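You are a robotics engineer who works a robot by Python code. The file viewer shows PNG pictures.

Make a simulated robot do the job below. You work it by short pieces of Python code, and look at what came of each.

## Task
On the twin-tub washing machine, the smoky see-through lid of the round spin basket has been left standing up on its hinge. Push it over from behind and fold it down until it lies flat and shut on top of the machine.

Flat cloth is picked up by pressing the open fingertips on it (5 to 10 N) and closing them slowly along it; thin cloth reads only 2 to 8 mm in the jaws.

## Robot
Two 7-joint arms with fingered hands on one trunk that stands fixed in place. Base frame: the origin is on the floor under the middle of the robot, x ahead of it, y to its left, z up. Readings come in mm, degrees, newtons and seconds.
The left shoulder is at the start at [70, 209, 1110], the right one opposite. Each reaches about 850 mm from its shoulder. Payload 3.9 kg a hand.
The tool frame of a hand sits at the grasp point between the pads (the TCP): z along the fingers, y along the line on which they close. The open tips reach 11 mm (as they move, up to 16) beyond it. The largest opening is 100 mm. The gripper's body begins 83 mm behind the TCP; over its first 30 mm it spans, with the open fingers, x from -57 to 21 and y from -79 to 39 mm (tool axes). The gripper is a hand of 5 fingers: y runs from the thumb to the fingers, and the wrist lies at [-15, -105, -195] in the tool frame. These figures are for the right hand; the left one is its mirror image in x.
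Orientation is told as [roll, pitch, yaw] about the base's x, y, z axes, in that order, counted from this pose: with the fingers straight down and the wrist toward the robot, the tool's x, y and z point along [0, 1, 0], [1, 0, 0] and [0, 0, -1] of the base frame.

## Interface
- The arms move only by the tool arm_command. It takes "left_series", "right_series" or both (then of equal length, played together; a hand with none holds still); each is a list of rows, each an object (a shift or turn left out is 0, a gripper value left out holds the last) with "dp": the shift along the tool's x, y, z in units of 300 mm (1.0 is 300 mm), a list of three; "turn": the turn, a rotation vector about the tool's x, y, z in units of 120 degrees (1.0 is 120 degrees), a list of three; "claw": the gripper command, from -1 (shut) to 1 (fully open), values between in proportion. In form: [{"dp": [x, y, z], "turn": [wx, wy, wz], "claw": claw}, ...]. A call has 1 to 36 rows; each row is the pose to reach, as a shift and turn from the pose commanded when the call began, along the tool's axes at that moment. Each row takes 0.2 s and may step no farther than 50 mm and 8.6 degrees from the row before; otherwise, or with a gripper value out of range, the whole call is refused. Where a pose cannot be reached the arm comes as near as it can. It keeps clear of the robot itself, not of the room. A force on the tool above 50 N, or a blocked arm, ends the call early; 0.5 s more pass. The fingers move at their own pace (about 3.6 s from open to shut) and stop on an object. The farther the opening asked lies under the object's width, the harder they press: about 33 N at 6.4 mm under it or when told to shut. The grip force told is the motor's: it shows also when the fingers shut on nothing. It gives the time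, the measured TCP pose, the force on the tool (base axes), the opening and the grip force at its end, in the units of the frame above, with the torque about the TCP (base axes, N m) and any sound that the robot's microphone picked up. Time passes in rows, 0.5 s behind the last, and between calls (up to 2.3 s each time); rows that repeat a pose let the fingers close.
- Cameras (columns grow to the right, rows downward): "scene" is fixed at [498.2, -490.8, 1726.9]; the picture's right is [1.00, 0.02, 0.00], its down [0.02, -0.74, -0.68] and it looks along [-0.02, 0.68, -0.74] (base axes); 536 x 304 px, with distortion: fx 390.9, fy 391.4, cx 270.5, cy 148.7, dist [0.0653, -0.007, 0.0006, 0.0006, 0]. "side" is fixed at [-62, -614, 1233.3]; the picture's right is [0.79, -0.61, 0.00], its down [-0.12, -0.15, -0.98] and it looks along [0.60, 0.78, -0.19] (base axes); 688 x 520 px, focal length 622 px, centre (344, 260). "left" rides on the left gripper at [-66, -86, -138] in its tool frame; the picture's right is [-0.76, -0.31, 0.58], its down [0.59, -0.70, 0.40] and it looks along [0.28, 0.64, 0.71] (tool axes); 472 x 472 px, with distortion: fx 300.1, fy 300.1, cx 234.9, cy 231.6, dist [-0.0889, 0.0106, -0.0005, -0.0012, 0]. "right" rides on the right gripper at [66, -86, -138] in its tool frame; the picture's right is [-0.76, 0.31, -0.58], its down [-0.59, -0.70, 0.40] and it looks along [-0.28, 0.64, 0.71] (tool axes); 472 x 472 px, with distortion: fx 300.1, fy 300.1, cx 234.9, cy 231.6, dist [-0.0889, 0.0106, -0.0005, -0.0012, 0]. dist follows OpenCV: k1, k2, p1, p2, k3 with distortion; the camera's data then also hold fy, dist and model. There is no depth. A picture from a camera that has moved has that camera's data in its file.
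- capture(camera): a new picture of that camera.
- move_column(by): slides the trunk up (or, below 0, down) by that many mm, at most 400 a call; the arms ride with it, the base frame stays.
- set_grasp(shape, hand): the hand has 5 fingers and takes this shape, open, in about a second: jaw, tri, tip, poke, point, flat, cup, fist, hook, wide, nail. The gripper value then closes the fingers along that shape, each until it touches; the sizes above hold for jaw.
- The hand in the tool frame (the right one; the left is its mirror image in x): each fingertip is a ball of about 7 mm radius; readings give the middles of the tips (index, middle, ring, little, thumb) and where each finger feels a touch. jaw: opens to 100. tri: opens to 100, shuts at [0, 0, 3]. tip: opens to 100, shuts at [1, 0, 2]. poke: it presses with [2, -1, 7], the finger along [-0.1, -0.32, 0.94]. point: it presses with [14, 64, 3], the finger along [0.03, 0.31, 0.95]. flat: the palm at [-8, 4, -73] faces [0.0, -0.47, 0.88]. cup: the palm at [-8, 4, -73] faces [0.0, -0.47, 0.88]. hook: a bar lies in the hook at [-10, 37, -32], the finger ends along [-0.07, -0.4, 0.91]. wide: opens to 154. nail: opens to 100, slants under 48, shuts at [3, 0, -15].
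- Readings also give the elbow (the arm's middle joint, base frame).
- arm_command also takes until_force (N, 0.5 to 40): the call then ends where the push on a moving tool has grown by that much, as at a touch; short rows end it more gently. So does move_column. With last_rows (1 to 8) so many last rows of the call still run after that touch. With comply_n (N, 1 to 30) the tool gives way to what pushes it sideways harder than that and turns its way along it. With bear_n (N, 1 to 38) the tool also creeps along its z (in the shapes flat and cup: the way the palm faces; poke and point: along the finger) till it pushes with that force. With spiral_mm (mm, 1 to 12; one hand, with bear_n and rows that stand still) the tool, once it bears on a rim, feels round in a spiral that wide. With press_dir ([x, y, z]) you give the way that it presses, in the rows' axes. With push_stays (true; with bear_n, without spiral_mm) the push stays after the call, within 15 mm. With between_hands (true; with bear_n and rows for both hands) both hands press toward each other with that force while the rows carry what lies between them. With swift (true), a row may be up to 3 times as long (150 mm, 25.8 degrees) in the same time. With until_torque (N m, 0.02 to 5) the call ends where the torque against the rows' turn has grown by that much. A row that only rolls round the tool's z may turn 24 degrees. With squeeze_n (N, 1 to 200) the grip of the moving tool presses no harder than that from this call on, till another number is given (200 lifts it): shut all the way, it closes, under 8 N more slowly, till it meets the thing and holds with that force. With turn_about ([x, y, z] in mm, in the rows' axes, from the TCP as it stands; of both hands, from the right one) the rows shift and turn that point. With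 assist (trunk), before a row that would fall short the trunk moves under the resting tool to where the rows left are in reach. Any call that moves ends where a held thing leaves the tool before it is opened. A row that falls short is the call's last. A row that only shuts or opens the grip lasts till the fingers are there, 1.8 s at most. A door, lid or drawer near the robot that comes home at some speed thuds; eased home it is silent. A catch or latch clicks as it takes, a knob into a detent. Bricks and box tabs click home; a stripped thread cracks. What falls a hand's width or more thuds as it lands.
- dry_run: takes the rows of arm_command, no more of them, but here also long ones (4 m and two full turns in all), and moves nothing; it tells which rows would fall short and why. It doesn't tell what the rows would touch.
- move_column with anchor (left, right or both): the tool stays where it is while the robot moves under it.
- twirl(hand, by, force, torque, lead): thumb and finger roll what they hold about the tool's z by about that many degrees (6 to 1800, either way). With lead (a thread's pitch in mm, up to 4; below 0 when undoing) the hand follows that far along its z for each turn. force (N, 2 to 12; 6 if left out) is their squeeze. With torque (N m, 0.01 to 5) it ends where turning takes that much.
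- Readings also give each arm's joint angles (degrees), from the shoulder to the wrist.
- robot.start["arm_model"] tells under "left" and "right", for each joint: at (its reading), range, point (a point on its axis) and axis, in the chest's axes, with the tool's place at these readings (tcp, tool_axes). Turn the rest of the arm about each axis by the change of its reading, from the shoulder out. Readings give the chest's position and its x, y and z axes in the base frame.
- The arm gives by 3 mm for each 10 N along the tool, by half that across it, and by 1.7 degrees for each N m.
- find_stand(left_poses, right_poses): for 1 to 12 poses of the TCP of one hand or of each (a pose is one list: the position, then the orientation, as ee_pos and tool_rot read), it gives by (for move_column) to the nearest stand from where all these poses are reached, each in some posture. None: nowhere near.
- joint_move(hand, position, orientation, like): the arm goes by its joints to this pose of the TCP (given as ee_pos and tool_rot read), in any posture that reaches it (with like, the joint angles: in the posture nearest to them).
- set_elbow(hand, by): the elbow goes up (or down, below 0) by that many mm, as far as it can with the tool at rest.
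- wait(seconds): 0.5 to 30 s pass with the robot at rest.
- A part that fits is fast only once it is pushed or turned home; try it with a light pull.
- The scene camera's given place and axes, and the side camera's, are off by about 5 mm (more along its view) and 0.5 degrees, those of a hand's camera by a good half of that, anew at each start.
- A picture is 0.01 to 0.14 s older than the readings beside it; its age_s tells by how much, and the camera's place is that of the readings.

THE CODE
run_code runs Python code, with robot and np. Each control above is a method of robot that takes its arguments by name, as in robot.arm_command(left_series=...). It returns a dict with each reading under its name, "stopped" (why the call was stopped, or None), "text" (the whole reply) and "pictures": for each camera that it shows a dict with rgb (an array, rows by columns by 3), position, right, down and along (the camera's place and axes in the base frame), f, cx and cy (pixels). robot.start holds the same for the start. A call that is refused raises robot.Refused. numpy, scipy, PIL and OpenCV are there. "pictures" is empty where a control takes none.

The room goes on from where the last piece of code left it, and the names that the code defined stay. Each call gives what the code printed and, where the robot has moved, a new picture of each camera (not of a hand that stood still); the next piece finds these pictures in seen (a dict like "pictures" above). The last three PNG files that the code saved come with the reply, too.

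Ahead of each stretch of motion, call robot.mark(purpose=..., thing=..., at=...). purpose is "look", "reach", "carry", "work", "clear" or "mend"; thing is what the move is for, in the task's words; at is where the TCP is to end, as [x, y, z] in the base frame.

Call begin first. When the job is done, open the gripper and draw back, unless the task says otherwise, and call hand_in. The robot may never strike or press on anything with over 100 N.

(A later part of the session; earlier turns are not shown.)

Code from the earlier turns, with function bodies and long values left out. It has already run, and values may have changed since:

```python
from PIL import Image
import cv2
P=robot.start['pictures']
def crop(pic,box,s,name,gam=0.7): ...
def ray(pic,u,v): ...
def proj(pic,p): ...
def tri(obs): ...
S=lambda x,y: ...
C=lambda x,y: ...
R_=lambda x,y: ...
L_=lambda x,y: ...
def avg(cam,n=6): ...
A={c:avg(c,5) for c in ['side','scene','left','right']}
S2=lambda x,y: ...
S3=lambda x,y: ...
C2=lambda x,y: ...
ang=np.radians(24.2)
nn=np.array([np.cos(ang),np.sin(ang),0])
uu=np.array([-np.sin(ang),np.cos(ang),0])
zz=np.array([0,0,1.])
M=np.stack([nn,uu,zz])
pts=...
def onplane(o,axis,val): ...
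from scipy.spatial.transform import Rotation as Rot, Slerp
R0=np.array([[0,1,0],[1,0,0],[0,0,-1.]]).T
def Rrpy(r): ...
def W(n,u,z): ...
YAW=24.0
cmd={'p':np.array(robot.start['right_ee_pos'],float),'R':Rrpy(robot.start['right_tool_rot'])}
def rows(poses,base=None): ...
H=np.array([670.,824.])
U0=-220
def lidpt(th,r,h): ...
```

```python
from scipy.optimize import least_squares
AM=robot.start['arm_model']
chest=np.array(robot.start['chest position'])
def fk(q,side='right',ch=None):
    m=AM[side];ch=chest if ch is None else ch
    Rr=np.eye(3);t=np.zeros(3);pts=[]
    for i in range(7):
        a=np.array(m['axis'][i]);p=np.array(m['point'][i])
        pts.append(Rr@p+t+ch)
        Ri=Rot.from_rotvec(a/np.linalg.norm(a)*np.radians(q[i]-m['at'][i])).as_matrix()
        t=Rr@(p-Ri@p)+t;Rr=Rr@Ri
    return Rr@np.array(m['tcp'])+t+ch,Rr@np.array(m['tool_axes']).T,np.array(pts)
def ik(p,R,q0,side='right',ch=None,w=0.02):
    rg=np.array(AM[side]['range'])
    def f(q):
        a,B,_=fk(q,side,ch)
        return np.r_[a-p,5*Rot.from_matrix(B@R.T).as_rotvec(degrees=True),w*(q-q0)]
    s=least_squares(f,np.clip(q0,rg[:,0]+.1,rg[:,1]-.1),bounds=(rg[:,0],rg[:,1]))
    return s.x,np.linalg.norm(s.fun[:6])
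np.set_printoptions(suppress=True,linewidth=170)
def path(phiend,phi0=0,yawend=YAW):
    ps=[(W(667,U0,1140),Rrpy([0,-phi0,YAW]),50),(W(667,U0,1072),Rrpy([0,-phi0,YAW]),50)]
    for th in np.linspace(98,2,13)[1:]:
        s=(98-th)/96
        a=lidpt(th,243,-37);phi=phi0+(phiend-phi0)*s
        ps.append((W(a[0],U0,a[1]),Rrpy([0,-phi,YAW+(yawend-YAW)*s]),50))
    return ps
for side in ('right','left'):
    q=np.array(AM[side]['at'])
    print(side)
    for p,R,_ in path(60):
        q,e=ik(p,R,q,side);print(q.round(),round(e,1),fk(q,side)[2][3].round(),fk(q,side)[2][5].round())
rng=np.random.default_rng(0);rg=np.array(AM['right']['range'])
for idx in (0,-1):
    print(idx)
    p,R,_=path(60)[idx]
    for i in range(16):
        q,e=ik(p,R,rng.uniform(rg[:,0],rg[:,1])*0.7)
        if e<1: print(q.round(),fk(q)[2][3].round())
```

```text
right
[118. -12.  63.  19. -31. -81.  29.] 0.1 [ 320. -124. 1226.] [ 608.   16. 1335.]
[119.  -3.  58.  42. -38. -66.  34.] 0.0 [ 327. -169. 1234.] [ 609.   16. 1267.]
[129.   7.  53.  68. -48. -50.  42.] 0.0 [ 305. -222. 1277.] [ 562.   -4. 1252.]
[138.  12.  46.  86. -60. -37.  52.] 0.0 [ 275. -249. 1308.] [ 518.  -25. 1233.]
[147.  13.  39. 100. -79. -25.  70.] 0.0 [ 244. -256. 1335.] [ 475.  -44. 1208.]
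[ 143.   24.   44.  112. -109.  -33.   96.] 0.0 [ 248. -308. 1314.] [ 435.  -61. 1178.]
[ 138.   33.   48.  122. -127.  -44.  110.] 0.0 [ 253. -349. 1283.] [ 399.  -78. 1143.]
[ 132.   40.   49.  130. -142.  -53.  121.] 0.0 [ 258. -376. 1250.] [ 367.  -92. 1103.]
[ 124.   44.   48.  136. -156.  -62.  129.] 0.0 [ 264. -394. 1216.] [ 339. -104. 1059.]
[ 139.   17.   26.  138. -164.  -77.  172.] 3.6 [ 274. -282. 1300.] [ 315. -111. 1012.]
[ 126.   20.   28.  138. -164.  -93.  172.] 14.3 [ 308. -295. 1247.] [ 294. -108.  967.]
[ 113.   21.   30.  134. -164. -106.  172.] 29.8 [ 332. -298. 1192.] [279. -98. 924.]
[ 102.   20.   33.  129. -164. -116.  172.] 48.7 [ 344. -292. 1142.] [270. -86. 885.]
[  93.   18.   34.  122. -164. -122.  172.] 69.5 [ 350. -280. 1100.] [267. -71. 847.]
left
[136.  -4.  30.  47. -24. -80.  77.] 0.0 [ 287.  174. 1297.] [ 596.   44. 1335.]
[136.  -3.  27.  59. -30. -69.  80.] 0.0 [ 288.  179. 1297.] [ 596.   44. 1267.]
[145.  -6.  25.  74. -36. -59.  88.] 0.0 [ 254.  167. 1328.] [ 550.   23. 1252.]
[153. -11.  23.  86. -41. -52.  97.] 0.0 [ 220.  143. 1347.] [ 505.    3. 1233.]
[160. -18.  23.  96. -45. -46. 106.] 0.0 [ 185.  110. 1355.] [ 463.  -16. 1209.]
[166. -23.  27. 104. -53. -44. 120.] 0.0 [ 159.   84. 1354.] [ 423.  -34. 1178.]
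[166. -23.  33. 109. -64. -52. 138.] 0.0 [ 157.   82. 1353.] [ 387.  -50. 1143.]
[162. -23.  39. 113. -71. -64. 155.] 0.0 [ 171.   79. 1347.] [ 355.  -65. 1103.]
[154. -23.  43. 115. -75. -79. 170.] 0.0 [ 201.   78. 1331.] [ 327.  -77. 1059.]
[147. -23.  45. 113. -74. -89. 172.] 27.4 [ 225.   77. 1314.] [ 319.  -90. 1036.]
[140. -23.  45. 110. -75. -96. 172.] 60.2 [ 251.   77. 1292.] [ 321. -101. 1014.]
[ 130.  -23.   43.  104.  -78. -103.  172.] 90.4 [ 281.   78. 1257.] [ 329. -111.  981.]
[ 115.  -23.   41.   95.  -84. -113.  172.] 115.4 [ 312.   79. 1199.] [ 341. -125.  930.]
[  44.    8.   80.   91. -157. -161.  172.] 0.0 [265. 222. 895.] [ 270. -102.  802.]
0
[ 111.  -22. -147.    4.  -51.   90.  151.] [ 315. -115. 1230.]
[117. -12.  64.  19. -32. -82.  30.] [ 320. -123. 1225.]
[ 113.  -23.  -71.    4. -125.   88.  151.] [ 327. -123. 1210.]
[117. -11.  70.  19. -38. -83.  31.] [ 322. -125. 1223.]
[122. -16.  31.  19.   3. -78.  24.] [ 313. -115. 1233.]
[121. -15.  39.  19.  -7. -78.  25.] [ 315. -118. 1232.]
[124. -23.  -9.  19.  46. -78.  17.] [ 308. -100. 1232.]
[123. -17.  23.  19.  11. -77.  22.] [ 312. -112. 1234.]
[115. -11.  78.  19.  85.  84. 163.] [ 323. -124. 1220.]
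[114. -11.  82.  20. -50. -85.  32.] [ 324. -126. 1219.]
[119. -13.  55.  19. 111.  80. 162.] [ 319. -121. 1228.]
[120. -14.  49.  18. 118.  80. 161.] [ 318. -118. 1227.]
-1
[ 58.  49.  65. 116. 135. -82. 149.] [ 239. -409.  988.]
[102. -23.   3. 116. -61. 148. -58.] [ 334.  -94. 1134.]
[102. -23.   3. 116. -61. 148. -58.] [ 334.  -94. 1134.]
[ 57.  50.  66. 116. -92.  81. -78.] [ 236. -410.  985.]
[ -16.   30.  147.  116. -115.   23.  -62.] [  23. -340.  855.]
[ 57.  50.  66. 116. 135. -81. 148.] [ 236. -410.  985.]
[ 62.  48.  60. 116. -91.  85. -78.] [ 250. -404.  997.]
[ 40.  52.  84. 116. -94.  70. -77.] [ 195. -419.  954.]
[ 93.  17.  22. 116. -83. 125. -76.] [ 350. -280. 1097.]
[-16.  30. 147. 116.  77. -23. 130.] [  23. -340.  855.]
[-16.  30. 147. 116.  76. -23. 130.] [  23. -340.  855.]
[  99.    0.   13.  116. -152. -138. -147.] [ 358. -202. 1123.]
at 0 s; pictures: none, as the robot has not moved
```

```python
def lidax(th):
    t=np.radians(th)
    return -np.cos(t)*nn+np.sin(t)*zz, np.sin(t)*nn+np.cos(t)*zz
def Rhand(th,psi,al):
    er,eh=lidax(th)
    B=np.stack([uu,eh,-er],1)
    return B@Rot.from_euler('y',psi,degrees=True).as_matrix()@Rot.from_euler('x',al,degrees=True).as_matrix()
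print(Rhand(0,30,30)[:,2]@M.T, np.linalg.det(Rhand(0,0,0)))
def path2(psi0,psi1,al0,al1,u):
    ps=[(W(667,u,1140),Rhand(98,psi0,al0),50),(W(667,u,1072),Rhand(98,psi0,al0),50)]
    for th in np.linspace(98,2,13)[1:]:
        s=(98-th)/96
        a=lidpt(th,243,-37+20*s)
        ps.append((W(a[0],u,a[1]),Rhand(th,psi0+(psi1-psi0)*s,al0+(al1-al0)*s),50))
    ps.append((ps[-1][0]-40*nn,ps[-1][1],50))
    return ps
for psi in (0,20,35,50,65):
    for al1 in (25,35,45):
        t=robot.dry_run(right_series=rows(path2(psi*0.5,psi,-20,al1,-245)))['text']
        print(psi,al1,t.split('\n')[0][:200])
for psi in (35,50):
    q=np.array(AM['right']['at'])
    for p,R,_ in path2(psi*.5,psi,-20,35,-245):
        q,e=ik(p,R,q);print(q.round(),round(e,1),fk(q)[2][3].round(),fk(q)[2][5].round())
```

```text
[ 0.75       0.4330127 -0.5      ] 1.0
0 25 right hand would fall short: row 10, 11, 12, 13, 14, 15 (row 10: joint 3, 5 at its end (1 is at the shoulder); short by 18.0 mm and 2.0 degrees; another posture of the arm reaches the last pose; with 
0 35 right hand would fall short: row 11, 12, 13, 14, 15 (row 11: joint 3, 5 at its end (1 is at the shoulder); short by 22.0 mm and 2.0 degrees; another posture of the arm reaches the last pose; with assi
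0 45 right hand would fall short: row 12, 13, 14, 15 (row 12: joint 3, 5 at its end (1 is at the shoulder); short by 17.0 mm and 1.0 degrees; another posture of the arm reaches the last pose; with assist t
20 25 right hand would fall short: row 11, 12, 13, 14, 15 (row 11: joint 3, 5 at its end (1 is at the shoulder); short by 20.0 mm and 3.0 degrees; another posture of the arm reaches the last pose; with assi
20 35 right hand would fall short: row 13, 14, 15 (row 13: joint 3, 5 at its end (1 is at the shoulder); short by 32.0 mm and 4.0 degrees; another posture of the arm reaches the last pose; with assist the r
20 45 right hand would fall short: row 15 (row 15: joint 3, 5 at its end (1 is at the shoulder); short by 17.0 mm and 0.0 degrees; another posture of the arm reaches the last pose; with assist the robot loo
35 25 every row is in reach
35 35 every row is in reach
35 45 every row is in reach
50 25 every row is in reach
50 35 every row is in reach
50 45 every row is in reach
65 25 every row is in reach
65 35 every row is in reach
65 45 every row is in reach
[121.  13.  67.  55. -44. -52.  38.] 0.0 [ 321. -246. 1247.] [ 600.  -63. 1298.]
[118.  16.  62.  63. -51. -42.  39.] 0.0 [ 326. -260. 1232.] [ 601.  -63. 1230.]
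[123.  24.  58.  78. -58. -32.  43.] 0.0 [ 307. -300. 1246.] [ 567.  -87. 1213.]
[128.  30.  53.  91. -67. -22.  47.] 0.0 [ 286. -330. 1257.] [ 534. -110. 1195.]
[136.  32.  43. 101. -78.  -8.  53.] 0.0 [ 263. -343. 1277.] [ 505. -132. 1171.]
[146.  27.  28. 109. -68.  12.  39.] 0.0 [ 240. -325. 1312.] [ 477. -152. 1144.]
[147.  28.  23. 115. -67.  23.  27.] 0.0 [ 233. -335. 1311.] [ 454. -172. 1113.]
[145.  32.  20. 120. -70.  31.  17.] 0.0 [ 234. -353. 1298.] [ 433. -189. 1079.]
[142.  36.  18. 123. -76.  39.   9.] 0.0 [ 239. -371. 1277.] [ 417. -204. 1043.]
[136.  40.  17. 124. -83.  45.   2.] 0.0 [ 247. -387. 1252.] [ 404. -217. 1005.]
[129.  43.  17. 122. -91.  51.  -5.] 0.0 [ 256. -397. 1224.] [ 395. -228.  966.]
[121.  44.  18. 119. -99.  57. -11.] 0.0 [ 268. -401. 1195.] [ 390. -236.  926.]
[ 112.   43.   20.  114. -106.   63.  -16.] 0.0 [ 280. -399. 1165.] [ 389. -242.  886.]
[ 104.   42.   23.  108. -111.   69.  -22.] 0.0 [ 292. -392. 1135.] [ 391. -245.  847.]
[ 106.   47.   19.  114. -115.   69.  -25.] 0.0 [ 271. -414. 1137.] [ 354. -261.  847.]
[119.  15.  68.  56. -41. -50.  38.] 0.0 [ 323. -257. 1239.] [ 606.  -79. 1289.]
[116.  18.  64.  63. -47. -40.  39.] 0.0 [ 328. -271. 1222.] [ 606.  -79. 1221.]
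[119.  27.  62.  78. -53. -30.  39.] 0.0 [ 311. -314. 1228.] [ 575. -105. 1203.]
[121.  34.  60.  89. -58. -22.  38.] 0.0 [ 293. -350. 1226.] [ 545. -130. 1182.]
[121.  42.  59.  98. -63. -15.  34.] 0.0 [ 276. -382. 1213.] [ 519. -153. 1156.]
[116.  50.  62. 105. -66. -10.  27.] 0.0 [ 261. -411. 1186.] [ 496. -175. 1127.]
[103.  58.  72. 110. -63.  -9.  13.] 0.0 [ 244. -437. 1141.] [ 476. -195. 1095.]
[ 83.  63.  90. 114. -53. -12.  -9.] 0.0 [ 224. -452. 1089.] [ 461. -213. 1061.]
[ 60.  65. 110. 115. -40. -16. -31.] 0.0 [ 202. -458. 1044.] [ 449. -228. 1025.]
[ 42.  64. 124. 114. -30. -22. -50.] 0.0 [ 181. -456. 1009.] [ 441. -241.  988.]
[ 30.  61. 133. 111. -23. -29. -64.] 0.0 [ 166. -449.  981.] [ 438. -250.  951.]
[ 23.  57. 138. 108. -20. -37. -74.] 0.0 [ 155. -440.  958.] [ 437. -258.  915.]
[ 19.  53. 140. 103. -18. -45. -82.] 0.0 [ 151. -427.  938.] [ 440. -262.  879.]
[ 17.  49. 140.  96. -17. -52. -89.] 0.0 [ 150. -413.  920.] [ 445. -264.  846.]
[  8.  55. 145. 103. -14. -51. -93.] 0.0 [ 120. -433.  933.] [ 408. -280.  846.]
at 0 s; pictures: scene, side
```

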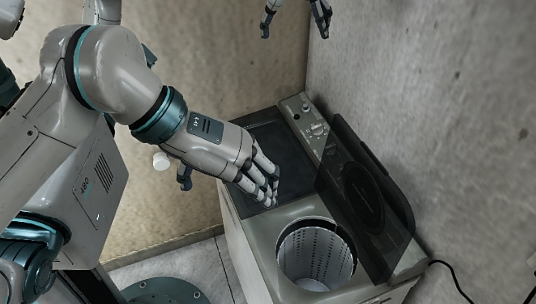

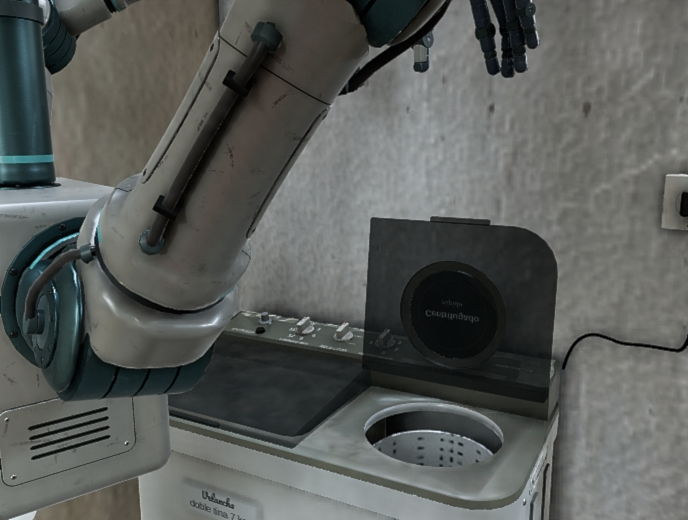

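```python
H=np.array([672.,826.]);HU=-47;U0=-228;WO=46
TH=np.array([0,-(WO/2+8),4.])
def cage(th,rt=None):
    s=np.clip((94.5-th)/(94.5-4),0,1)
    R=Rhand(th,25+22*s,-9+44*s)
    a=lidpt(th,(228+16*s) if rt is None else rt,HU-7)
    return (W(a[0],U0,a[1])-R@TH,R,WO)
def tips(p,R,w):
    T=np.array([[6,w/2+6,2],[-11,w/2+7,6],[-28,w/2+8,2],[-43,w/2+6,-15],[0,-w/2-8,5]])
    return (p+T@R.T)@M.T
pg,Rg,_=cage(94.5)
print(pg,M@pg);print(tips(pg,Rg,WO).round())
def mj(t): return t*t*(3-2*t)
p0=cmd['p'];dn=lidax(95)[0]
ctrl=np.array([p0,p0+0.55*(pg+150*dn-p0),pg+165*dn,pg+140*dn,pg+70*dn,pg])
from math import comb
tt=np.linspace(0,1,400);cur=sum(comb(5,i)*((1-tt)**(5-i)*tt**i)[:,None]*ctrl[i] for i in range(6))
ln=np.r_[0,np.cumsum(np.linalg.norm(np.diff(cur,axis=0),axis=1))]
from scipy.stats import beta as Beta
N=22;sl=Slerp([0,1],Rot.from_matrix([cmd['R'],Rg]))
reach=[]
for i in range(1,N+1):
    s=Beta.cdf(i/N,1.9,2.7)
    p=np.array([np.interp(s*ln[-1],ln,cur[:,k]) for k in range(3)])
    R=sl(mj(min(1,i/15))).as_matrix();w=max(WO,100-5*i)
    reach.append((p,R,w));T=tips(p,R,w)
    print(i,(M@p).round(),round(np.linalg.norm(p-(reach[-2][0] if i>1 else p0))),T[[0,2,3,4]][:,[0,2]].round().tolist())
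fold=[cage(t) for t in np.linspace(94.5,4,14)[1:]]
print(robot.dry_run(right_series=rows(reach+fold))['text'])
```

```text
[ 702.98899378   61.8912418  1063.13187401] [ 666.58104828 -231.71913443 1063.13187401]
[[ 696. -227. 1066.]
 [ 697. -241. 1055.]
 [ 697. -258. 1052.]
 [ 693. -279. 1060.]
 [ 636. -228. 1057.]]
1 [ 333. -331. 1301.] 6 [[384.0, 1299.0], [372.0, 1298.0], [364.0, 1315.0], [282.0, 1296.0]]
2 [ 348. -326. 1297.] 16 [[397.0, 1295.0], [386.0, 1294.0], [378.0, 1311.0], [299.0, 1292.0]]
3 [ 370. -320. 1291.] 23 [[417.0, 1290.0], [406.0, 1288.0], [398.0, 1304.0], [323.0, 1286.0]]
4 [ 397. -313. 1285.] 29 [[442.0, 1283.0], [432.0, 1281.0], [424.0, 1297.0], [352.0, 1280.0]]
5 [ 428. -304. 1278.] 33 [[471.0, 1276.0], [462.0, 1273.0], [454.0, 1288.0], [385.0, 1273.0]]
6 [ 461. -294. 1270.] 36 [[502.0, 1269.0], [494.0, 1264.0], [487.0, 1278.0], [420.0, 1265.0]]
7 [ 496. -284. 1261.] 37 [[535.0, 1261.0], [528.0, 1254.0], [522.0, 1268.0], [457.0, 1256.0]]
8 [ 531. -274. 1252.] 38 [[568.0, 1252.0], [563.0, 1244.0], [556.0, 1257.0], [495.0, 1247.0]]
9 [ 566. -264. 1242.] 38 [[600.0, 1242.0], [596.0, 1233.0], [591.0, 1245.0], [532.0, 1236.0]]
10 [ 599. -255. 1230.] 36 [[631.0, 1231.0], [628.0, 1220.0], [623.0, 1232.0], [567.0, 1224.0]]
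11 [ 629. -246. 1215.] 35 [[659.0, 1217.0], [657.0, 1205.0], [652.0, 1215.0], [599.0, 1209.0]]
12 [ 653. -239. 1195.] 32 [[683.0, 1197.0], [682.0, 1184.0], [678.0, 1194.0], [623.0, 1189.0]]
13 [ 667. -234. 1170.] 29 [[696.0, 1172.0], [696.0, 1159.0], [692.0, 1168.0], [637.0, 1164.0]]
14 [ 671. -232. 1145.] 26 [[700.0, 1147.0], [701.0, 1133.0], [697.0, 1142.0], [641.0, 1138.0]]
15 [ 671. -232. 1122.] 22 [[700.0, 1125.0], [701.0, 1111.0], [697.0, 1119.0], [641.0, 1116.0]]
16 [ 670. -232. 1104.] 19 [[699.0, 1106.0], [700.0, 1092.0], [696.0, 1101.0], [640.0, 1097.0]]
17 [ 669. -232. 1089.] 15 [[698.0, 1091.0], [699.0, 1077.0], [695.0, 1086.0], [638.0, 1082.0]]
18 [ 668. -232. 1078.] 11 [[697.0, 1080.0], [698.0, 1066.0], [694.0, 1075.0], [637.0, 1071.0]]
19 [ 667. -232. 1070.] 8 [[696.0, 1073.0], [697.0, 1058.0], [693.0, 1067.0], [637.0, 1064.0]]
20 [ 667. -232. 1066.] 5 [[696.0, 1068.0], [697.0, 1054.0], [693.0, 1063.0], [636.0, 1059.0]]
21 [ 667. -232. 1064.] 2 [[696.0, 1066.0], [697.0, 1052.0], [693.0, 1061.0], [636.0, 1057.0]]
22 [ 667. -232. 1063.] 0 [[696.0, 1066.0], [697.0, 1052.0], [693.0, 1060.0], [636.0, 1057.0]]
every row is in reach
right fingertips at the last pose, as now bent (base frame): [[496.0, 14.0, 859.0], [513.0, 12.0, 857.0], [528.0, 4.0, 859.0], [537.0, -19.0, 868.0], [475.0, -50.0, 768.0]]
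at 0 s; pictures: scene, side
```

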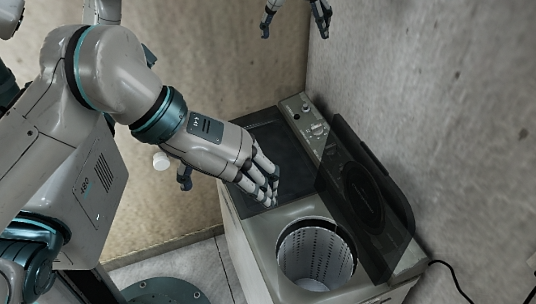

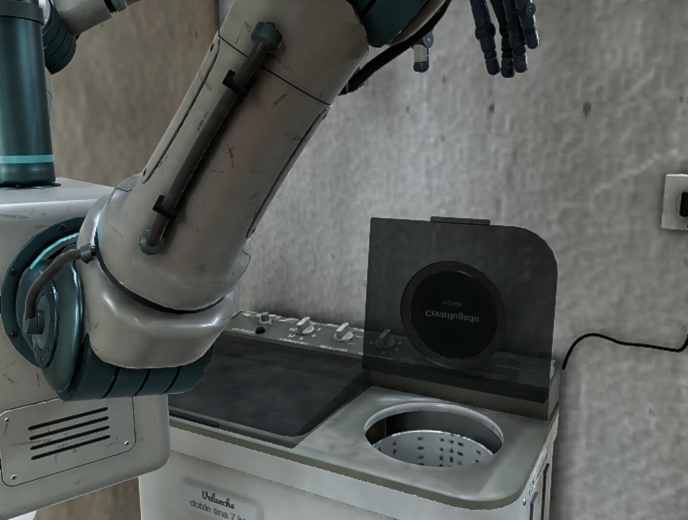

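```python
U0=-243
def cage(th,rt=None):
    s=np.clip((94.5-th)/(94.5-4),0,1)
    R=Rhand(th,18+29*s,-7+42*s**0.9)
    a=lidpt(th,(241+5*s) if rt is None else rt,HU-7)
    return (W(a[0],U0,a[1])-R@TH,R,WO)
def lidco(p,th):
    er,eh=lidax(th);d=p-W(H[0],0,H[1]);return np.array([d@er,d@uu,d@eh])
def sdf(p,th):
    r,u,h=lidco(p,th)
    d2=np.hypot(max(r-196,0),max(-313-u,0))-70
    if -280<u<-175:d2-=7
    top=-6-r*28/266
    dh=max(HU-h,h-top)
    return np.hypot(max(d2,0),max(dh,0))+min(max(d2,dh),0)
body=np.array([[-58,4,-73],[-58,-20,-86],[-58,-40,-96],[-58,25,-62],[-30,4,-73],[-43,WO/2+6,-15],[-28,WO/2+8,2],[-11,WO/2+7,6],[6,WO/2+6,2],TH])
for th in np.linspace(94.5,4,10):
    p,R,_=cage(th)
    print(round(th),[round(sdf(p+R@b,th)) for b in body],'| pushed',[round(sdf(p+R@b,th+6.5-2.5*(94.5-th)/90)) for b in body],[round(lidco(p+R@b,th+6)[0]) for b in body[5:]])
pg,Rg,_=cage(94.5)
print(tips(pg,Rg,WO).round())
ctrl=np.array([p0,p0+0.55*(pg+140*dn-p0),pg+150*dn,pg+125*dn,pg+65*dn,pg])
cur=sum(comb(5,i)*((1-tt)**(5-i)*tt**i)[:,None]*ctrl[i] for i in range(6))
ln=np.r_[0,np.cumsum(np.linalg.norm(np.diff(cur,axis=0),axis=1))]
N=21;sl=Slerp([0,1],Rot.from_matrix([cmd['R'],Rg]))
reach=[]
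for i in range(1,N+1):
    s=Beta.cdf(i/N,1.9,2.4)
    p=np.array([np.interp(s*ln[-1],ln,cur[:,k]) for k in range(3)])
    R=sl(mj(min(1,i/15))).as_matrix();w=max(WO,100-6*i)
    reach.append((p,R,w));T=tips(p,R,w)
    if i>10: print(i,(M@p).round(),T[[0,2,3,4]][:,[0,2]].round().tolist())
fold=[cage(t) for t in np.linspace(94.5,4,15)[1:]]
fold.append((fold[-1][0]-50*nn-20*uu,fold[-1][1],WO))
print(robot.dry_run(right_series=rows(reach+fold))['text'])
```

```text
94 [35, 45, 59, 40, 44, 36, 39, 38, 38, 7] | pushed [33, 55, 76, 24, 41, 7, 11, 11, 9, 34] [252, 241, 242, 251, 234]
84 [32, 40, 53, 40, 41, 37, 39, 38, 38, 7] | pushed [24, 45, 66, 17, 34, 11, 13, 12, 11, 33] [244, 234, 236, 246, 235]
74 [31, 35, 47, 42, 39, 38, 38, 37, 38, 7] | pushed [18, 36, 56, 15, 28, 13, 14, 13, 12, 32] [237, 228, 231, 242, 235]
64 [31, 30, 42, 45, 39, 39, 37, 36, 37, 7] | pushed [12, 28, 47, 19, 23, 16, 15, 13, 13, 31] [231, 223, 227, 239, 236]
54 [33, 27, 37, 49, 39, 38, 36, 34, 36, 7] | pushed [8, 20, 38, 25, 19, 17, 15, 13, 13, 30] [225, 218, 223, 235, 236]
44 [37, 26, 32, 52, 40, 38, 34, 33, 34, 7] | pushed [13, 14, 30, 30, 18, 18, 15, 13, 13, 28] [219, 213, 220, 233, 237]
34 [40, 27, 28, 54, 43, 37, 32, 31, 33, 7] | pushed [19, 8, 23, 34, 20, 19, 15, 12, 13, 27] [214, 210, 217, 230, 237]
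24 [44, 30, 26, 56, 46, 36, 30, 28, 31, 7] | pushed [24, 9, 17, 38, 25, 20, 14, 11, 12, 26] [209, 206, 214, 229, 238]
14 [47, 35, 27, 58, 49, 35, 28, 26, 29, 7] | pushed [29, 15, 11, 41, 29, 20, 13, 10, 12, 25] [205, 203, 213, 227, 238]
4 [49, 39, 30, 59, 52, 33, 25, 23, 26, 7] | pushed [33, 22, 12, 44, 34, 19, 11, 8, 10, 24] [201, 201, 211, 226, 239]
[[ 697. -240. 1077.]
 [ 698. -255. 1068.]
 [ 698. -273. 1066.]
 [ 695. -292. 1078.]
 [ 637. -243. 1070.]]
11 [ 616. -261. 1222.] [[645.0, 1223.0], [644.0, 1214.0], [640.0, 1227.0], [585.0, 1217.0]]
12 [ 643. -254. 1206.] [[672.0, 1207.0], [672.0, 1197.0], [668.0, 1209.0], [612.0, 1200.0]]
13 [ 662. -249. 1184.] [[692.0, 1185.0], [692.0, 1175.0], [689.0, 1187.0], [632.0, 1178.0]]
14 [ 671. -246. 1159.] [[700.0, 1160.0], [701.0, 1149.0], [698.0, 1161.0], [640.0, 1153.0]]
15 [ 672. -246. 1135.] [[701.0, 1136.0], [702.0, 1126.0], [699.0, 1137.0], [641.0, 1129.0]]
16 [ 671. -245. 1116.] [[700.0, 1117.0], [702.0, 1106.0], [698.0, 1118.0], [640.0, 1110.0]]
17 [ 670. -245. 1100.] [[699.0, 1101.0], [700.0, 1090.0], [697.0, 1102.0], [639.0, 1094.0]]
18 [ 669. -245. 1088.] [[698.0, 1089.0], [699.0, 1079.0], [696.0, 1090.0], [638.0, 1082.0]]
19 [ 668. -245. 1080.] [[697.0, 1081.0], [699.0, 1071.0], [695.0, 1082.0], [638.0, 1074.0]]
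20 [ 668. -245. 1076.] [[697.0, 1077.0], [698.0, 1067.0], [695.0, 1079.0], [637.0, 1071.0]]
21 [ 668. -245. 1075.] [[697.0, 1077.0], [698.0, 1066.0], [695.0, 1078.0], [637.0, 1070.0]]
every row is in reach
right fingertips at the last pose, as now bent (base frame): [[462.0, -40.0, 859.0], [480.0, -41.0, 857.0], [495.0, -49.0, 859.0], [504.0, -72.0, 868.0], [442.0, -103.0, 768.0]]
at 0 s; pictures: scene, side
```

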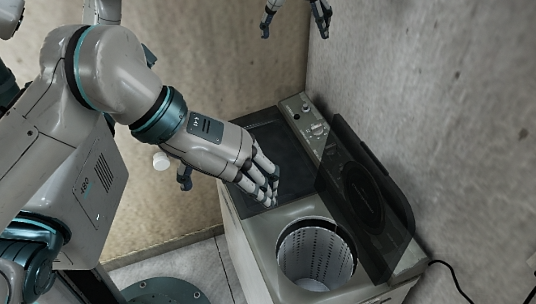

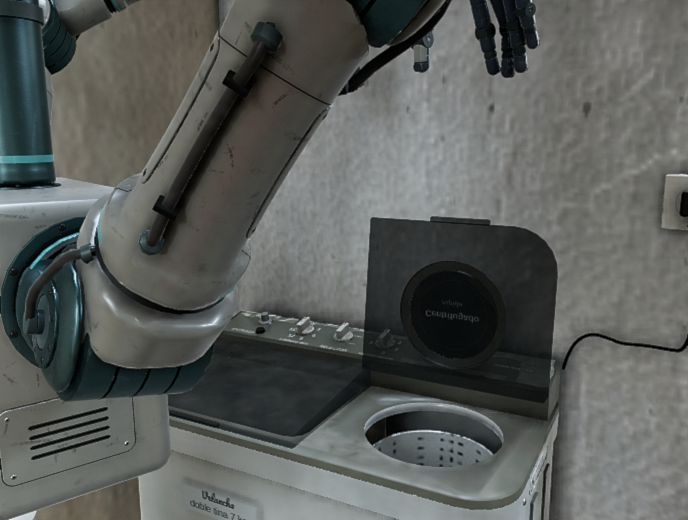

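```python
def go(poses,**kw):
    r=robot.arm_command(right_series=rows(poses),**kw)
    if r['stopped'] is None: cmd['p'],cmd['R']=poses[-1][0].copy(),poses[-1][1].copy()
    else: cmd['p'],cmd['R']=np.array(r['right_ee_pos'],float),Rrpy(r['right_tool_rot'])
    print('\n'.join(l for l in r['text'].split('\n') if not l.startswith('left')))
    print('aim',poses[-1][0].round(1),Rot.from_matrix(poses[-1][1]@R0.T).as_euler('xyz',degrees=True).round(1),'stopped',r['stopped'])
    return r
robot.mark(purpose='reach',thing='smoky lid of the spin basket',at=[float(x) for x in pg.round()])
r=go(reach)
```

```text
time_s: 3.1
right_ee_pos: [699.8, 39.7, 1189.4]
right_tool_rot: [16.7, -1.7, 20.8]
right_contact_force: [0.0, 0.6, -0.2]
right_moment: [0.02, 0.01, 0.04]
right_opening: 46.1
right_grip_force: 0.1
right_shape: jaw
right_fingertips: [[5.7, 30.4, 4.4], [-10.7, 29.3, 3.9], [-26.8, 30.9, 0.4], [-43.1, 31.4, -11.6], [0.4, -31.5, 3.8]]
right_joint angles: [116.3, -6.4, 81.2, 13.0, -33.0, -87.3, 31.9]
right_elbow: [324.6, -147.1, 1233.1]
right hand out of reach, approached as far as the arm can: row 13 (row 13: the arm is stretched; short by 10.0 mm and 0.0 degrees)
right joints allow a turn about the tool's z of: [10.0, 0.0]
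trunk travel left (down, up): [-751.0, 89.0]
chest position: [-0.9, 0.2, 1109.3]
chest axes: [[1.0, 0.0, 0.0001], [0.0, 1.0, 0.0003], [-0.0001, -0.0003, 1.0]]
aim [ 709.7   49.9 1075.5] [18.  -2.2 22. ] stopped None
at 3 s; pictures: scene, right, side
```

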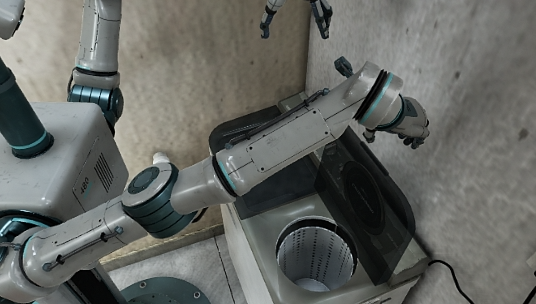

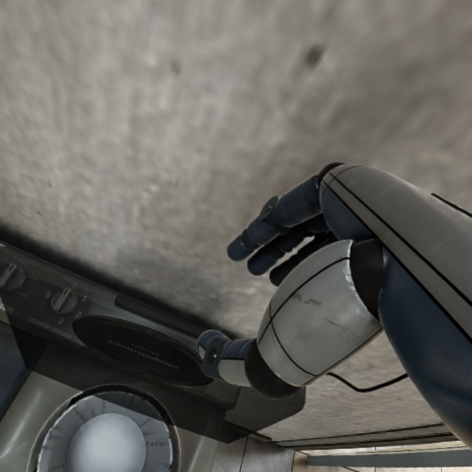

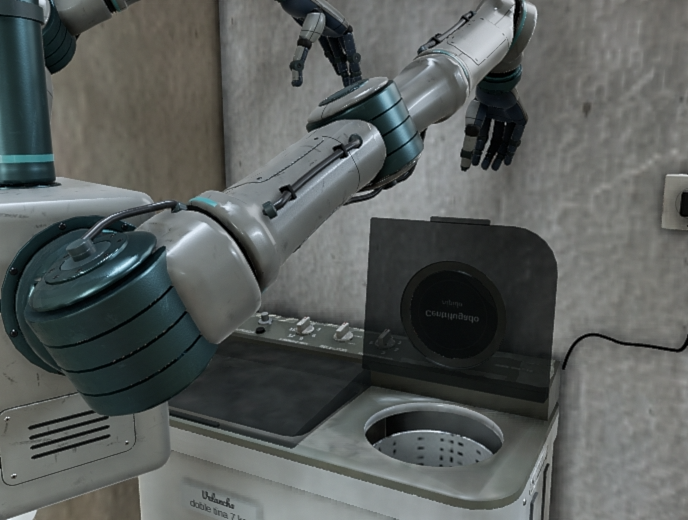

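```python
cmd['p'],cmd['R']=np.array(r['right_ee_pos'],float),Rrpy(r['right_tool_rot'])
print(M@cmd['p'],M@reach[12][0],Rot.from_matrix(reach[12][1]@R0.T).as_euler('xyz',degrees=True))
def outline(th):
    o=[(0,-71),(266,-71),(266,-313)]+[(196+70*np.cos(a),-313-70*np.sin(a)) for a in np.linspace(0,np.pi/2,8)]+[(0,-383),(0,-71)]
    L=[]
    def pt(r,u,h):
        a=lidpt(th,r,h);return W(a[0],u,a[1])
    L.append(np.array([pt(r,u,HU) for r,u in o]))
    L.append(np.array([pt(r,u,-6-r*28/266) for r,u in o]))
    L.append(np.array([pt(266,-178,-42),pt(273,-178,-42),pt(273,-277,-42),pt(266,-277,-42)]))
    return L
def overlay(pic,box,s,name,th=None,pts=(),gam=0.6):
    im=pic['rgb'][box[1]:box[3],box[0]:box[2]].astype(float)/255
    im=cv2.resize((im**gam*255).astype(np.uint8),None,fx=s,fy=s,interpolation=cv2.INTER_CUBIC)
    f=lambda p:((proj(pic,p)-box[:2]+.5)*s-.5).round().astype(np.int32)
    if th is not None:
        for l,c in zip(outline(th),[(255,0,0),(0,255,0),(255,255,0)]):
            l=np.concatenate([np.linspace(a,b,8) for a,b in zip(l[:-1],l[1:])])
            cv2.polylines(im,[f(l)],False,c,1)
    for p in pts: cv2.circle(im,tuple(int(x) for x in f(p)[0]),4,(0,255,255),1)
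    Image.fromarray(im).save(name)
def tipsW(r): return np.array(r['right_ee_pos'])+np.array(r['right_fingertips'])@Rrpy(r['right_tool_rot']).T
overlay(seen['right'],(0,200,340,472),3,'a.png',97.8,tipsW(r))
overlay(seen['side'],(340,80,600,420),3,'b.png',97.8,tipsW(r))
overlay(seen['scene'],(280,60,460,304),4,'c.png',97.8,tipsW(r))
a=M@cmd['p'];g=M@pg
c4=np.array([a,[668,-247,1160],[673,-245,1130],g])
sl=Slerp([0,1],Rot.from_matrix([cmd['R'],Rg]));desc=[]
for i in range(1,10):
    t=mj(i/9);p=sum(comb(3,k)*(1-t)**(3-k)*t**k*c4[k] for k in range(4))
    desc.append((W(*p),sl(t).as_matrix(),WO))
q=np.array(r['right_joint angles'])
for p,R,_ in desc:
    q,e=ik(p,R,q);print((M@p).round(),q.round(),round(e,1))
print(robot.dry_run(right_series=rows(desc+fold))['text'])
```

```text
[ 654.57560174 -250.65297047 1189.4       ] [ 662.29283203 -249.02653486 1184.11390269] [17.11110159 -1.89612745 20.99159738]
[ 656. -250. 1186.] [117.  -4.  81.  18. -34. -85.  33.] 0.0
[ 659. -249. 1178.] [116.  -3.  80.  19. -34. -84.  33.] 0.0
[ 663. -248. 1166.] [115.  -2.  80.  22. -35. -81.  32.] 0.0
[ 667. -247. 1151.] [114.  -0.  79.  26. -36. -78.  32.] 0.0
[ 669. -246. 1133.] [113.   2.  78.  31. -38. -75.  33.] 0.0
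[ 670. -246. 1113.] [112.   5.  77.  36. -39. -71.  33.] 0.0
[ 669. -245. 1095.] [111.   7.  76.  41. -41. -67.  33.] 0.0
[ 668. -245. 1081.] [111.   9.  75.  44. -42. -65.  33.] 0.0
[ 668. -245. 1075.] [110.   9.  75.  45. -43. -64.  33.] 0.0
every row is in reach
right fingertips at the last pose, as now bent (base frame): [[457.0, -49.0, 837.0], [473.0, -54.0, 836.0], [487.0, -61.0, 838.0], [500.0, -76.0, 846.0], [448.0, -86.0, 789.0]]
at 3 s; pictures: scene, side, a.png, b.png, c.png
```

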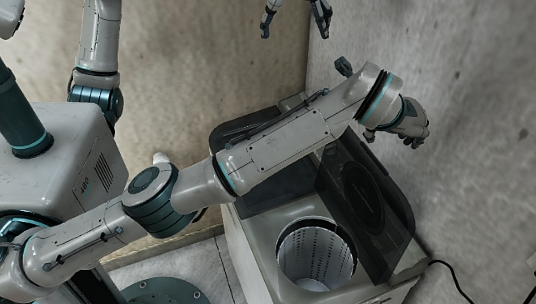

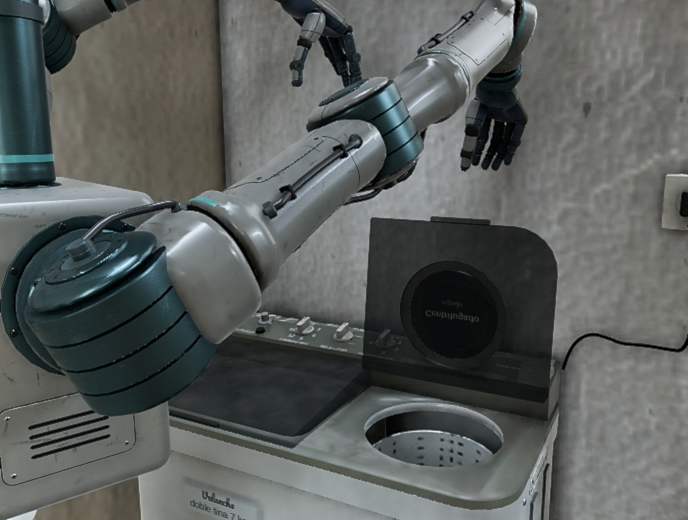

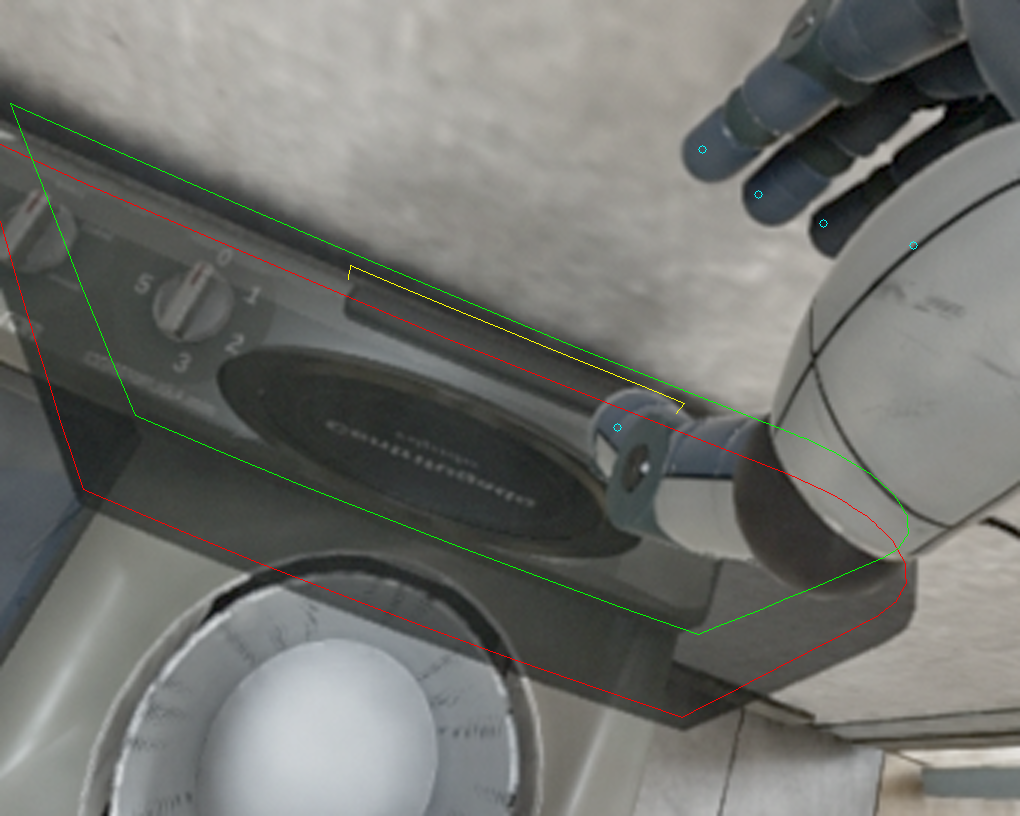

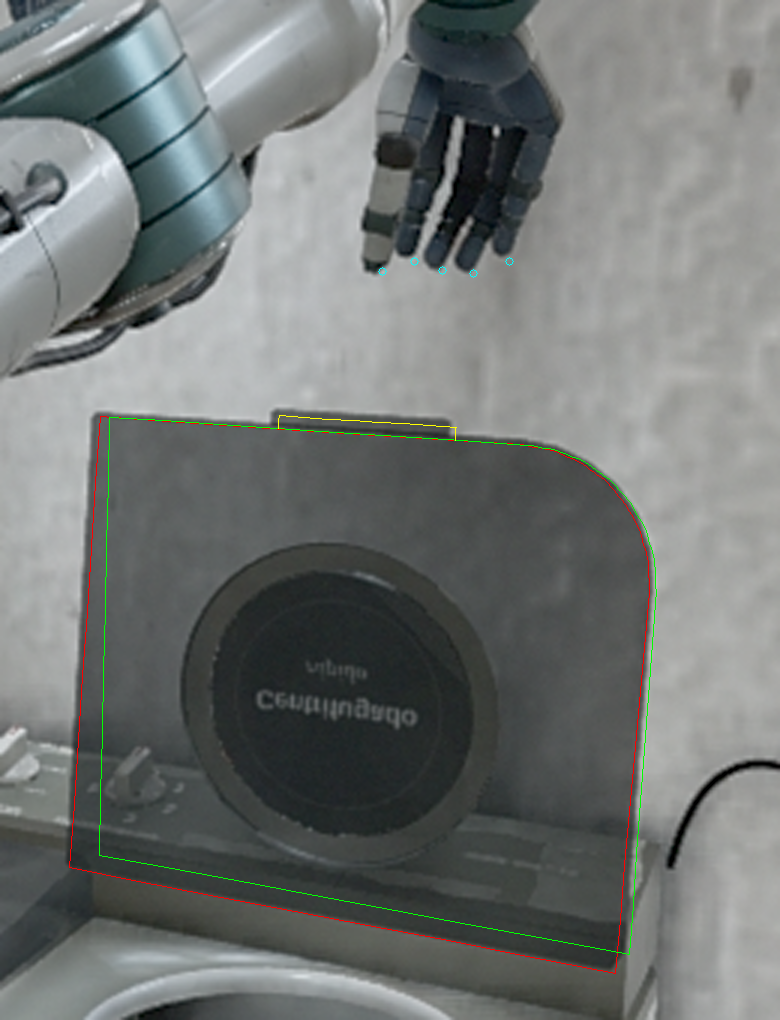

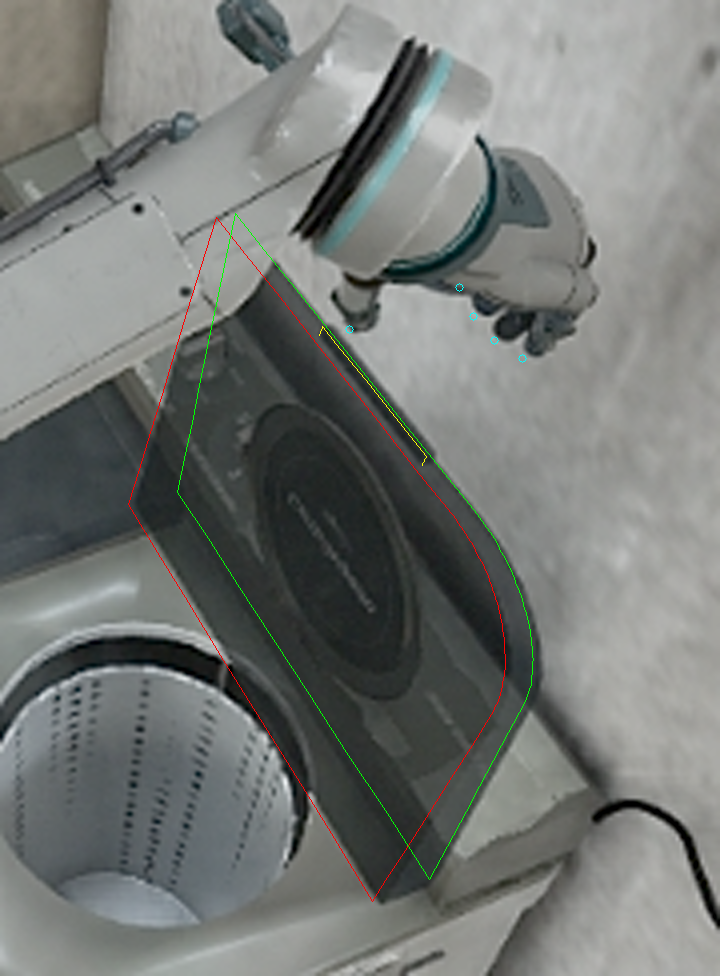

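```python
R1=dict(seen['right']);T1=tipsW(r)
Z=lambda pic,bx,by,s:(lambda x,y:(pic,bx+(x+.5)/s-.5,by+(y+.5)/s-.5))
Rb=Z(R1,0,200,3);Sb=Z(P['side'],340,80,3);Cb=Z(P['scene'],280,60,4)
pts2={k:list(v) for k,v in pts.items() if not k.startswith('socket')}
pts2['tab left'].append(Rb(348,292));pts2['bot left'].append(Rb(80,500));pts2['bot right'].append(Rb(687,730))
pts2['text C'].append(Rb(337,429));pts2['text o'].append(Rb(528,502));pts2['knob3'].append(Rb(192,300))
ctl=[(T1[0],Sb(407,246)),(T1[1],Sb(436,257)),(T1[2],Sb(466,261)),(T1[3],Sb(504,246)),(T1[4],Sb(376,260)),
     (T1[0],Rb(711,153)),(T1[1],Rb(772,196)),(T1[3],Cb(537,345)),(T1[2],Cb(508,328)),(T1[4],Cb(362,318))]
def camname(pic):
    for k in P:
        if pic is P[k]: return k
    return 'right'
names=['side','scene','left','right']
def adj(pic,d):
    B=np.stack([pic['right'],pic['down'],pic['along']],1)
    B2=B@Rot.from_rotvec(d[3:],degrees=True).as_matrix()
    q=dict(pic);q['position']=pic['position']+B@d[:3];q['right'],q['down'],q['along']=B2.T;return q
def bundle():
    keys=list(pts2);X0=np.array([tri(pts2[k])[0] for k in keys])
    sig=np.array([[4,4,7,.4,.4,.4]]*2+[[2.2,2.2,3,.25,.25,.25]]*2)
    def f(x):
        D=x[:24].reshape(4,6);X=x[24:].reshape(-1,3);res=[(D/sig).ravel()]
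        for k,p in zip(keys,X):
            for pic,u,v in pts2[k]: res.append((proj(adj(pic,D[names.index(camname(pic))]),p)[0]-[u,v])/0.8)
        for p,(pic,u,v) in ctl: res.append((proj(adj(pic,D[names.index(camname(pic))]),p)[0]-[u,v])/(2.5 if camname(pic)=='right' else 1))
        return np.concatenate(res)
    s=least_squares(f,np.r_[np.zeros(24),X0.ravel()],loss='soft_l1')
    D=s.x[:24].reshape(4,6);X=s.x[24:].reshape(-1,3)
    print(D.round(2),np.sqrt(np.mean(s.fun[24:]**2)))
    for k,p in zip(keys,X): print(k,(M@p).round(1))
    return dict(zip(names,D)),dict(zip(keys,X))
D,X=bundle()
sd=adj(P['side'],D['side']);zd=X['wash lid front right'][2]
print([onplane((sd,)+o[1:],zz,zd) for o in (S2(700,815),S2(1300,978))])
```

```text
[[ 0.19  0.11  2.13 -0.33  0.19  0.17]
 [-0.67  3.33  7.57 -0.09 -0.24  0.18]
 [ 1.68  0.29  0.67  0.03 -0.   -0.09]
 [-2.38 -0.57  4.99 -0.08  0.14  0.07]] 0.6196237604188053
top left under [ 662.9  -72.1 1091.1]
tab left [ 663.  -180.2 1099.4]
tab right [ 663.1 -278.8 1099.4]
bot left [623.6 -73.1 830.7]
bot right [ 622.7 -385.3  829.2]
hinge right [ 657.8 -384.7  824.2]
console right base [ 674.8 -384.6  777.2]
console right back top [ 768.4 -379.1  848.9]
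wash lid front right [404.7 -68.  777.8]
wash lid back right bottom [671.3 -68.6 777.1]
console left back top [774.9 305.  843.5]
black [699.3 199.6 836.4]
knob1 [724.  109.8 860.3]
knob2 [723.3  19.6 860.8]
knob3 [722.4 -71.6 861.1]
text C [ 673.3 -174.9  930.7]
text o [ 674.2 -260.8  931. ]
[array([391.1, -71.7, 777.8]), array([ 392.7, -258.9,  777.8])]
at 3 s; pictures: none, as the robot has not moved
```

```python
H=np.array([669.5,823.]);HU=-46
def go(poses,**kw):
    r=robot.arm_command(right_series=rows(poses),**kw)
    ok=r['stopped'] is None and 'out of reach' not in r['text']
    if ok: cmd['p'],cmd['R']=poses[-1][0].copy(),poses[-1][1].copy()
    else: cmd['p'],cmd['R']=np.array(r['right_ee_pos'],float),Rrpy(r['right_tool_rot'])
    print('\n'.join(l for l in r['text'].split('\n') if not l.startswith('left')))
    print('aim',poses[-1][0].round(1),Rot.from_matrix(poses[-1][1]@R0.T).as_euler('xyz',degrees=True).round(1),'ok',ok)
    return r
pg,Rg,_=cage(94.5);g=M@pg
c4=np.array([a,[663,-247,1160],[669,-245,1130],g])
sl=Slerp([0,1],Rot.from_matrix([cmd['R'],Rg]));desc=[]
for i in range(1,11):
    t=mj((i+0.7)/10.7);p=sum(comb(3,k)*(1-t)**(3-k)*t**k*c4[k] for k in range(4))
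    desc.append((W(*p),sl(min(t,1)).as_matrix(),None))
robot.mark(purpose='reach',thing='smoky lid of the spin basket',at=[float(x) for x in pg.round()])
r=go(desc)
print((tipsW(r)@M.T).round())
```

```text
time_s: 5.4
right_ee_pos: [709.0, 49.7, 1071.4]
right_tool_rot: [17.8, -2.1, 21.7]
right_contact_force: [0.8, 0.8, 1.0]
right_moment: [-0.01, -0.01, -0.01]
right_opening: 46.3
right_grip_force: 0.0
right_shape: jaw
right_fingertips: [[5.7, 30.4, 4.4], [-10.7, 29.3, 3.9], [-26.8, 30.9, 0.4], [-43.1, 31.4, -11.6], [0.4, -31.5, 3.8]]
right_joint angles: [110.2, 9.9, 75.5, 46.5, -44.7, -63.2, 34.6]
right_elbow: [339.8, -230.3, 1200.6]
right joints allow a turn about the tool's z of: [50.0, -30.0]
trunk travel left (down, up): [-751.0, 89.0]
chest position: [-0.8, 0.5, 1108.9]
chest axes: [[1.0, 0.0, 0.0], [0.0, 1.0, 0.0], [0.0, 0.0, 1.0]]
aim [ 708.4   49.3 1072.4] [18.  -2.2 22. ] ok True
[[ 698. -240. 1070.]
 [ 696. -256. 1065.]
 [ 697. -272. 1064.]
 [ 697. -291. 1070.]
 [ 636. -242. 1067.]]
at 5 s; pictures: scene, right, side
```

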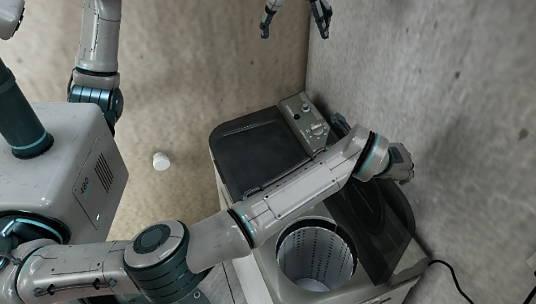

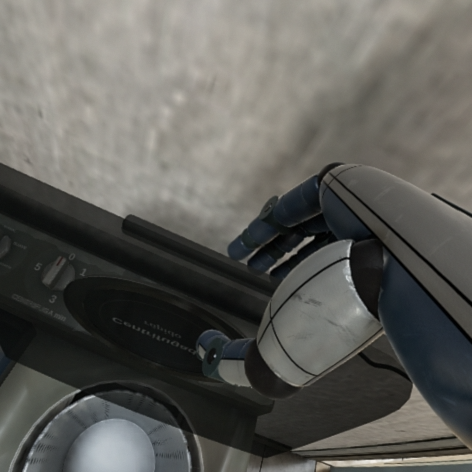

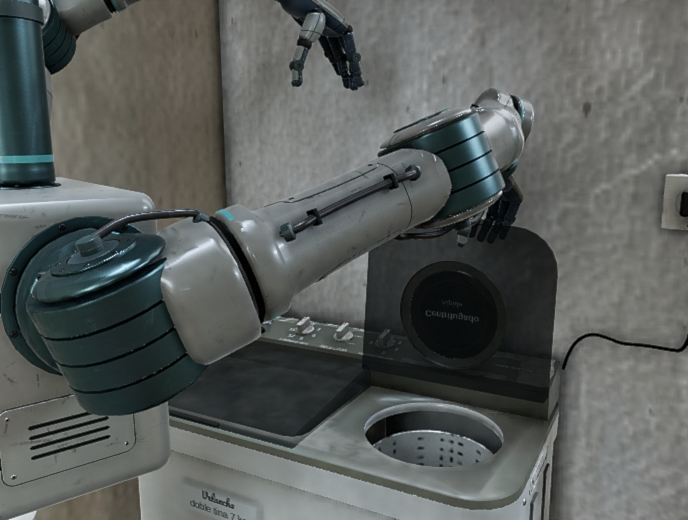

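```python
N=22
ths=[94.5-(94.5-35)*Beta.cdf(i/N,1.9,1.5) for i in range(1,N+1)]
f1=[cage(t)[:2] for t in ths]
t=robot.dry_run(right_series=rows(f1+[cage(x)[:2] for x in np.linspace(35,4,9)[1:]]))['text'];print(np.round(ths,1),t)
if t.startswith('every row'):
    robot.mark(purpose='work',thing='smoky lid of the spin basket',at=[float(x) for x in f1[-1][0].round()])
    r=go(f1)
    print((tipsW(r)@M.T).round())
```

```text
[94.2 93.4 92.1 90.5 88.5 86.1 83.5 80.5 77.4 74.  70.5 66.9 63.1 59.4 55.6 51.8 48.2 44.7 41.5 38.6 36.3 35. ] every row is in reach
right fingertips at the last pose, as now bent (base frame): [[492.0, -11.0, 835.0], [508.0, -17.0, 834.0], [523.0, -24.0, 836.0], [535.0, -38.0, 844.0], [483.0, -48.0, 787.0]]
time_s: 10.2
right_ee_pos: [518.3, -27.0, 940.4]
right_tool_rot: [25.1, -36.4, 40.1]
right_contact_force: [-1.9, 0.2, -0.9]
right_moment: [0.04, -0.04, -0.08]
right_opening: 46.0
right_grip_force: 0.1
right_shape: jaw
right_fingertips: [[5.7, 30.4, 4.4], [-10.7, 29.3, 3.9], [-26.8, 30.9, 0.4], [-43.1, 31.4, -11.6], [-0.1, -30.3, 3.1]]
right_touch: [-, -, -, -, [-0.7, -34.3, -26.9]]
right_joint angles: [65.4, 66.0, 101.3, 116.6, -47.2, -14.3, -30.6]
right_elbow: [205.1, -460.2, 1052.5]
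right joints allow a turn about the tool's z of: [0.0, -240.0]
trunk travel left (down, up): [-751.0, 89.0]
chest position: [1.0, -0.3, 1109.2]
chest axes: [[1.0, 0.0, 0.0001], [0.0, 1.0, 0.0001], [-0.0001, -0.0001, 1.0]]
aim [518.6 -28.2 940.9] [ 25.4 -36.2  40.3] ok True
[[ 484. -223.  957.]
 [ 491. -237.  951.]
 [ 499. -252.  949.]
 [ 502. -271.  953.]
 [ 440. -242.  920.]]
at 10 s; pictures: scene, right, side
```

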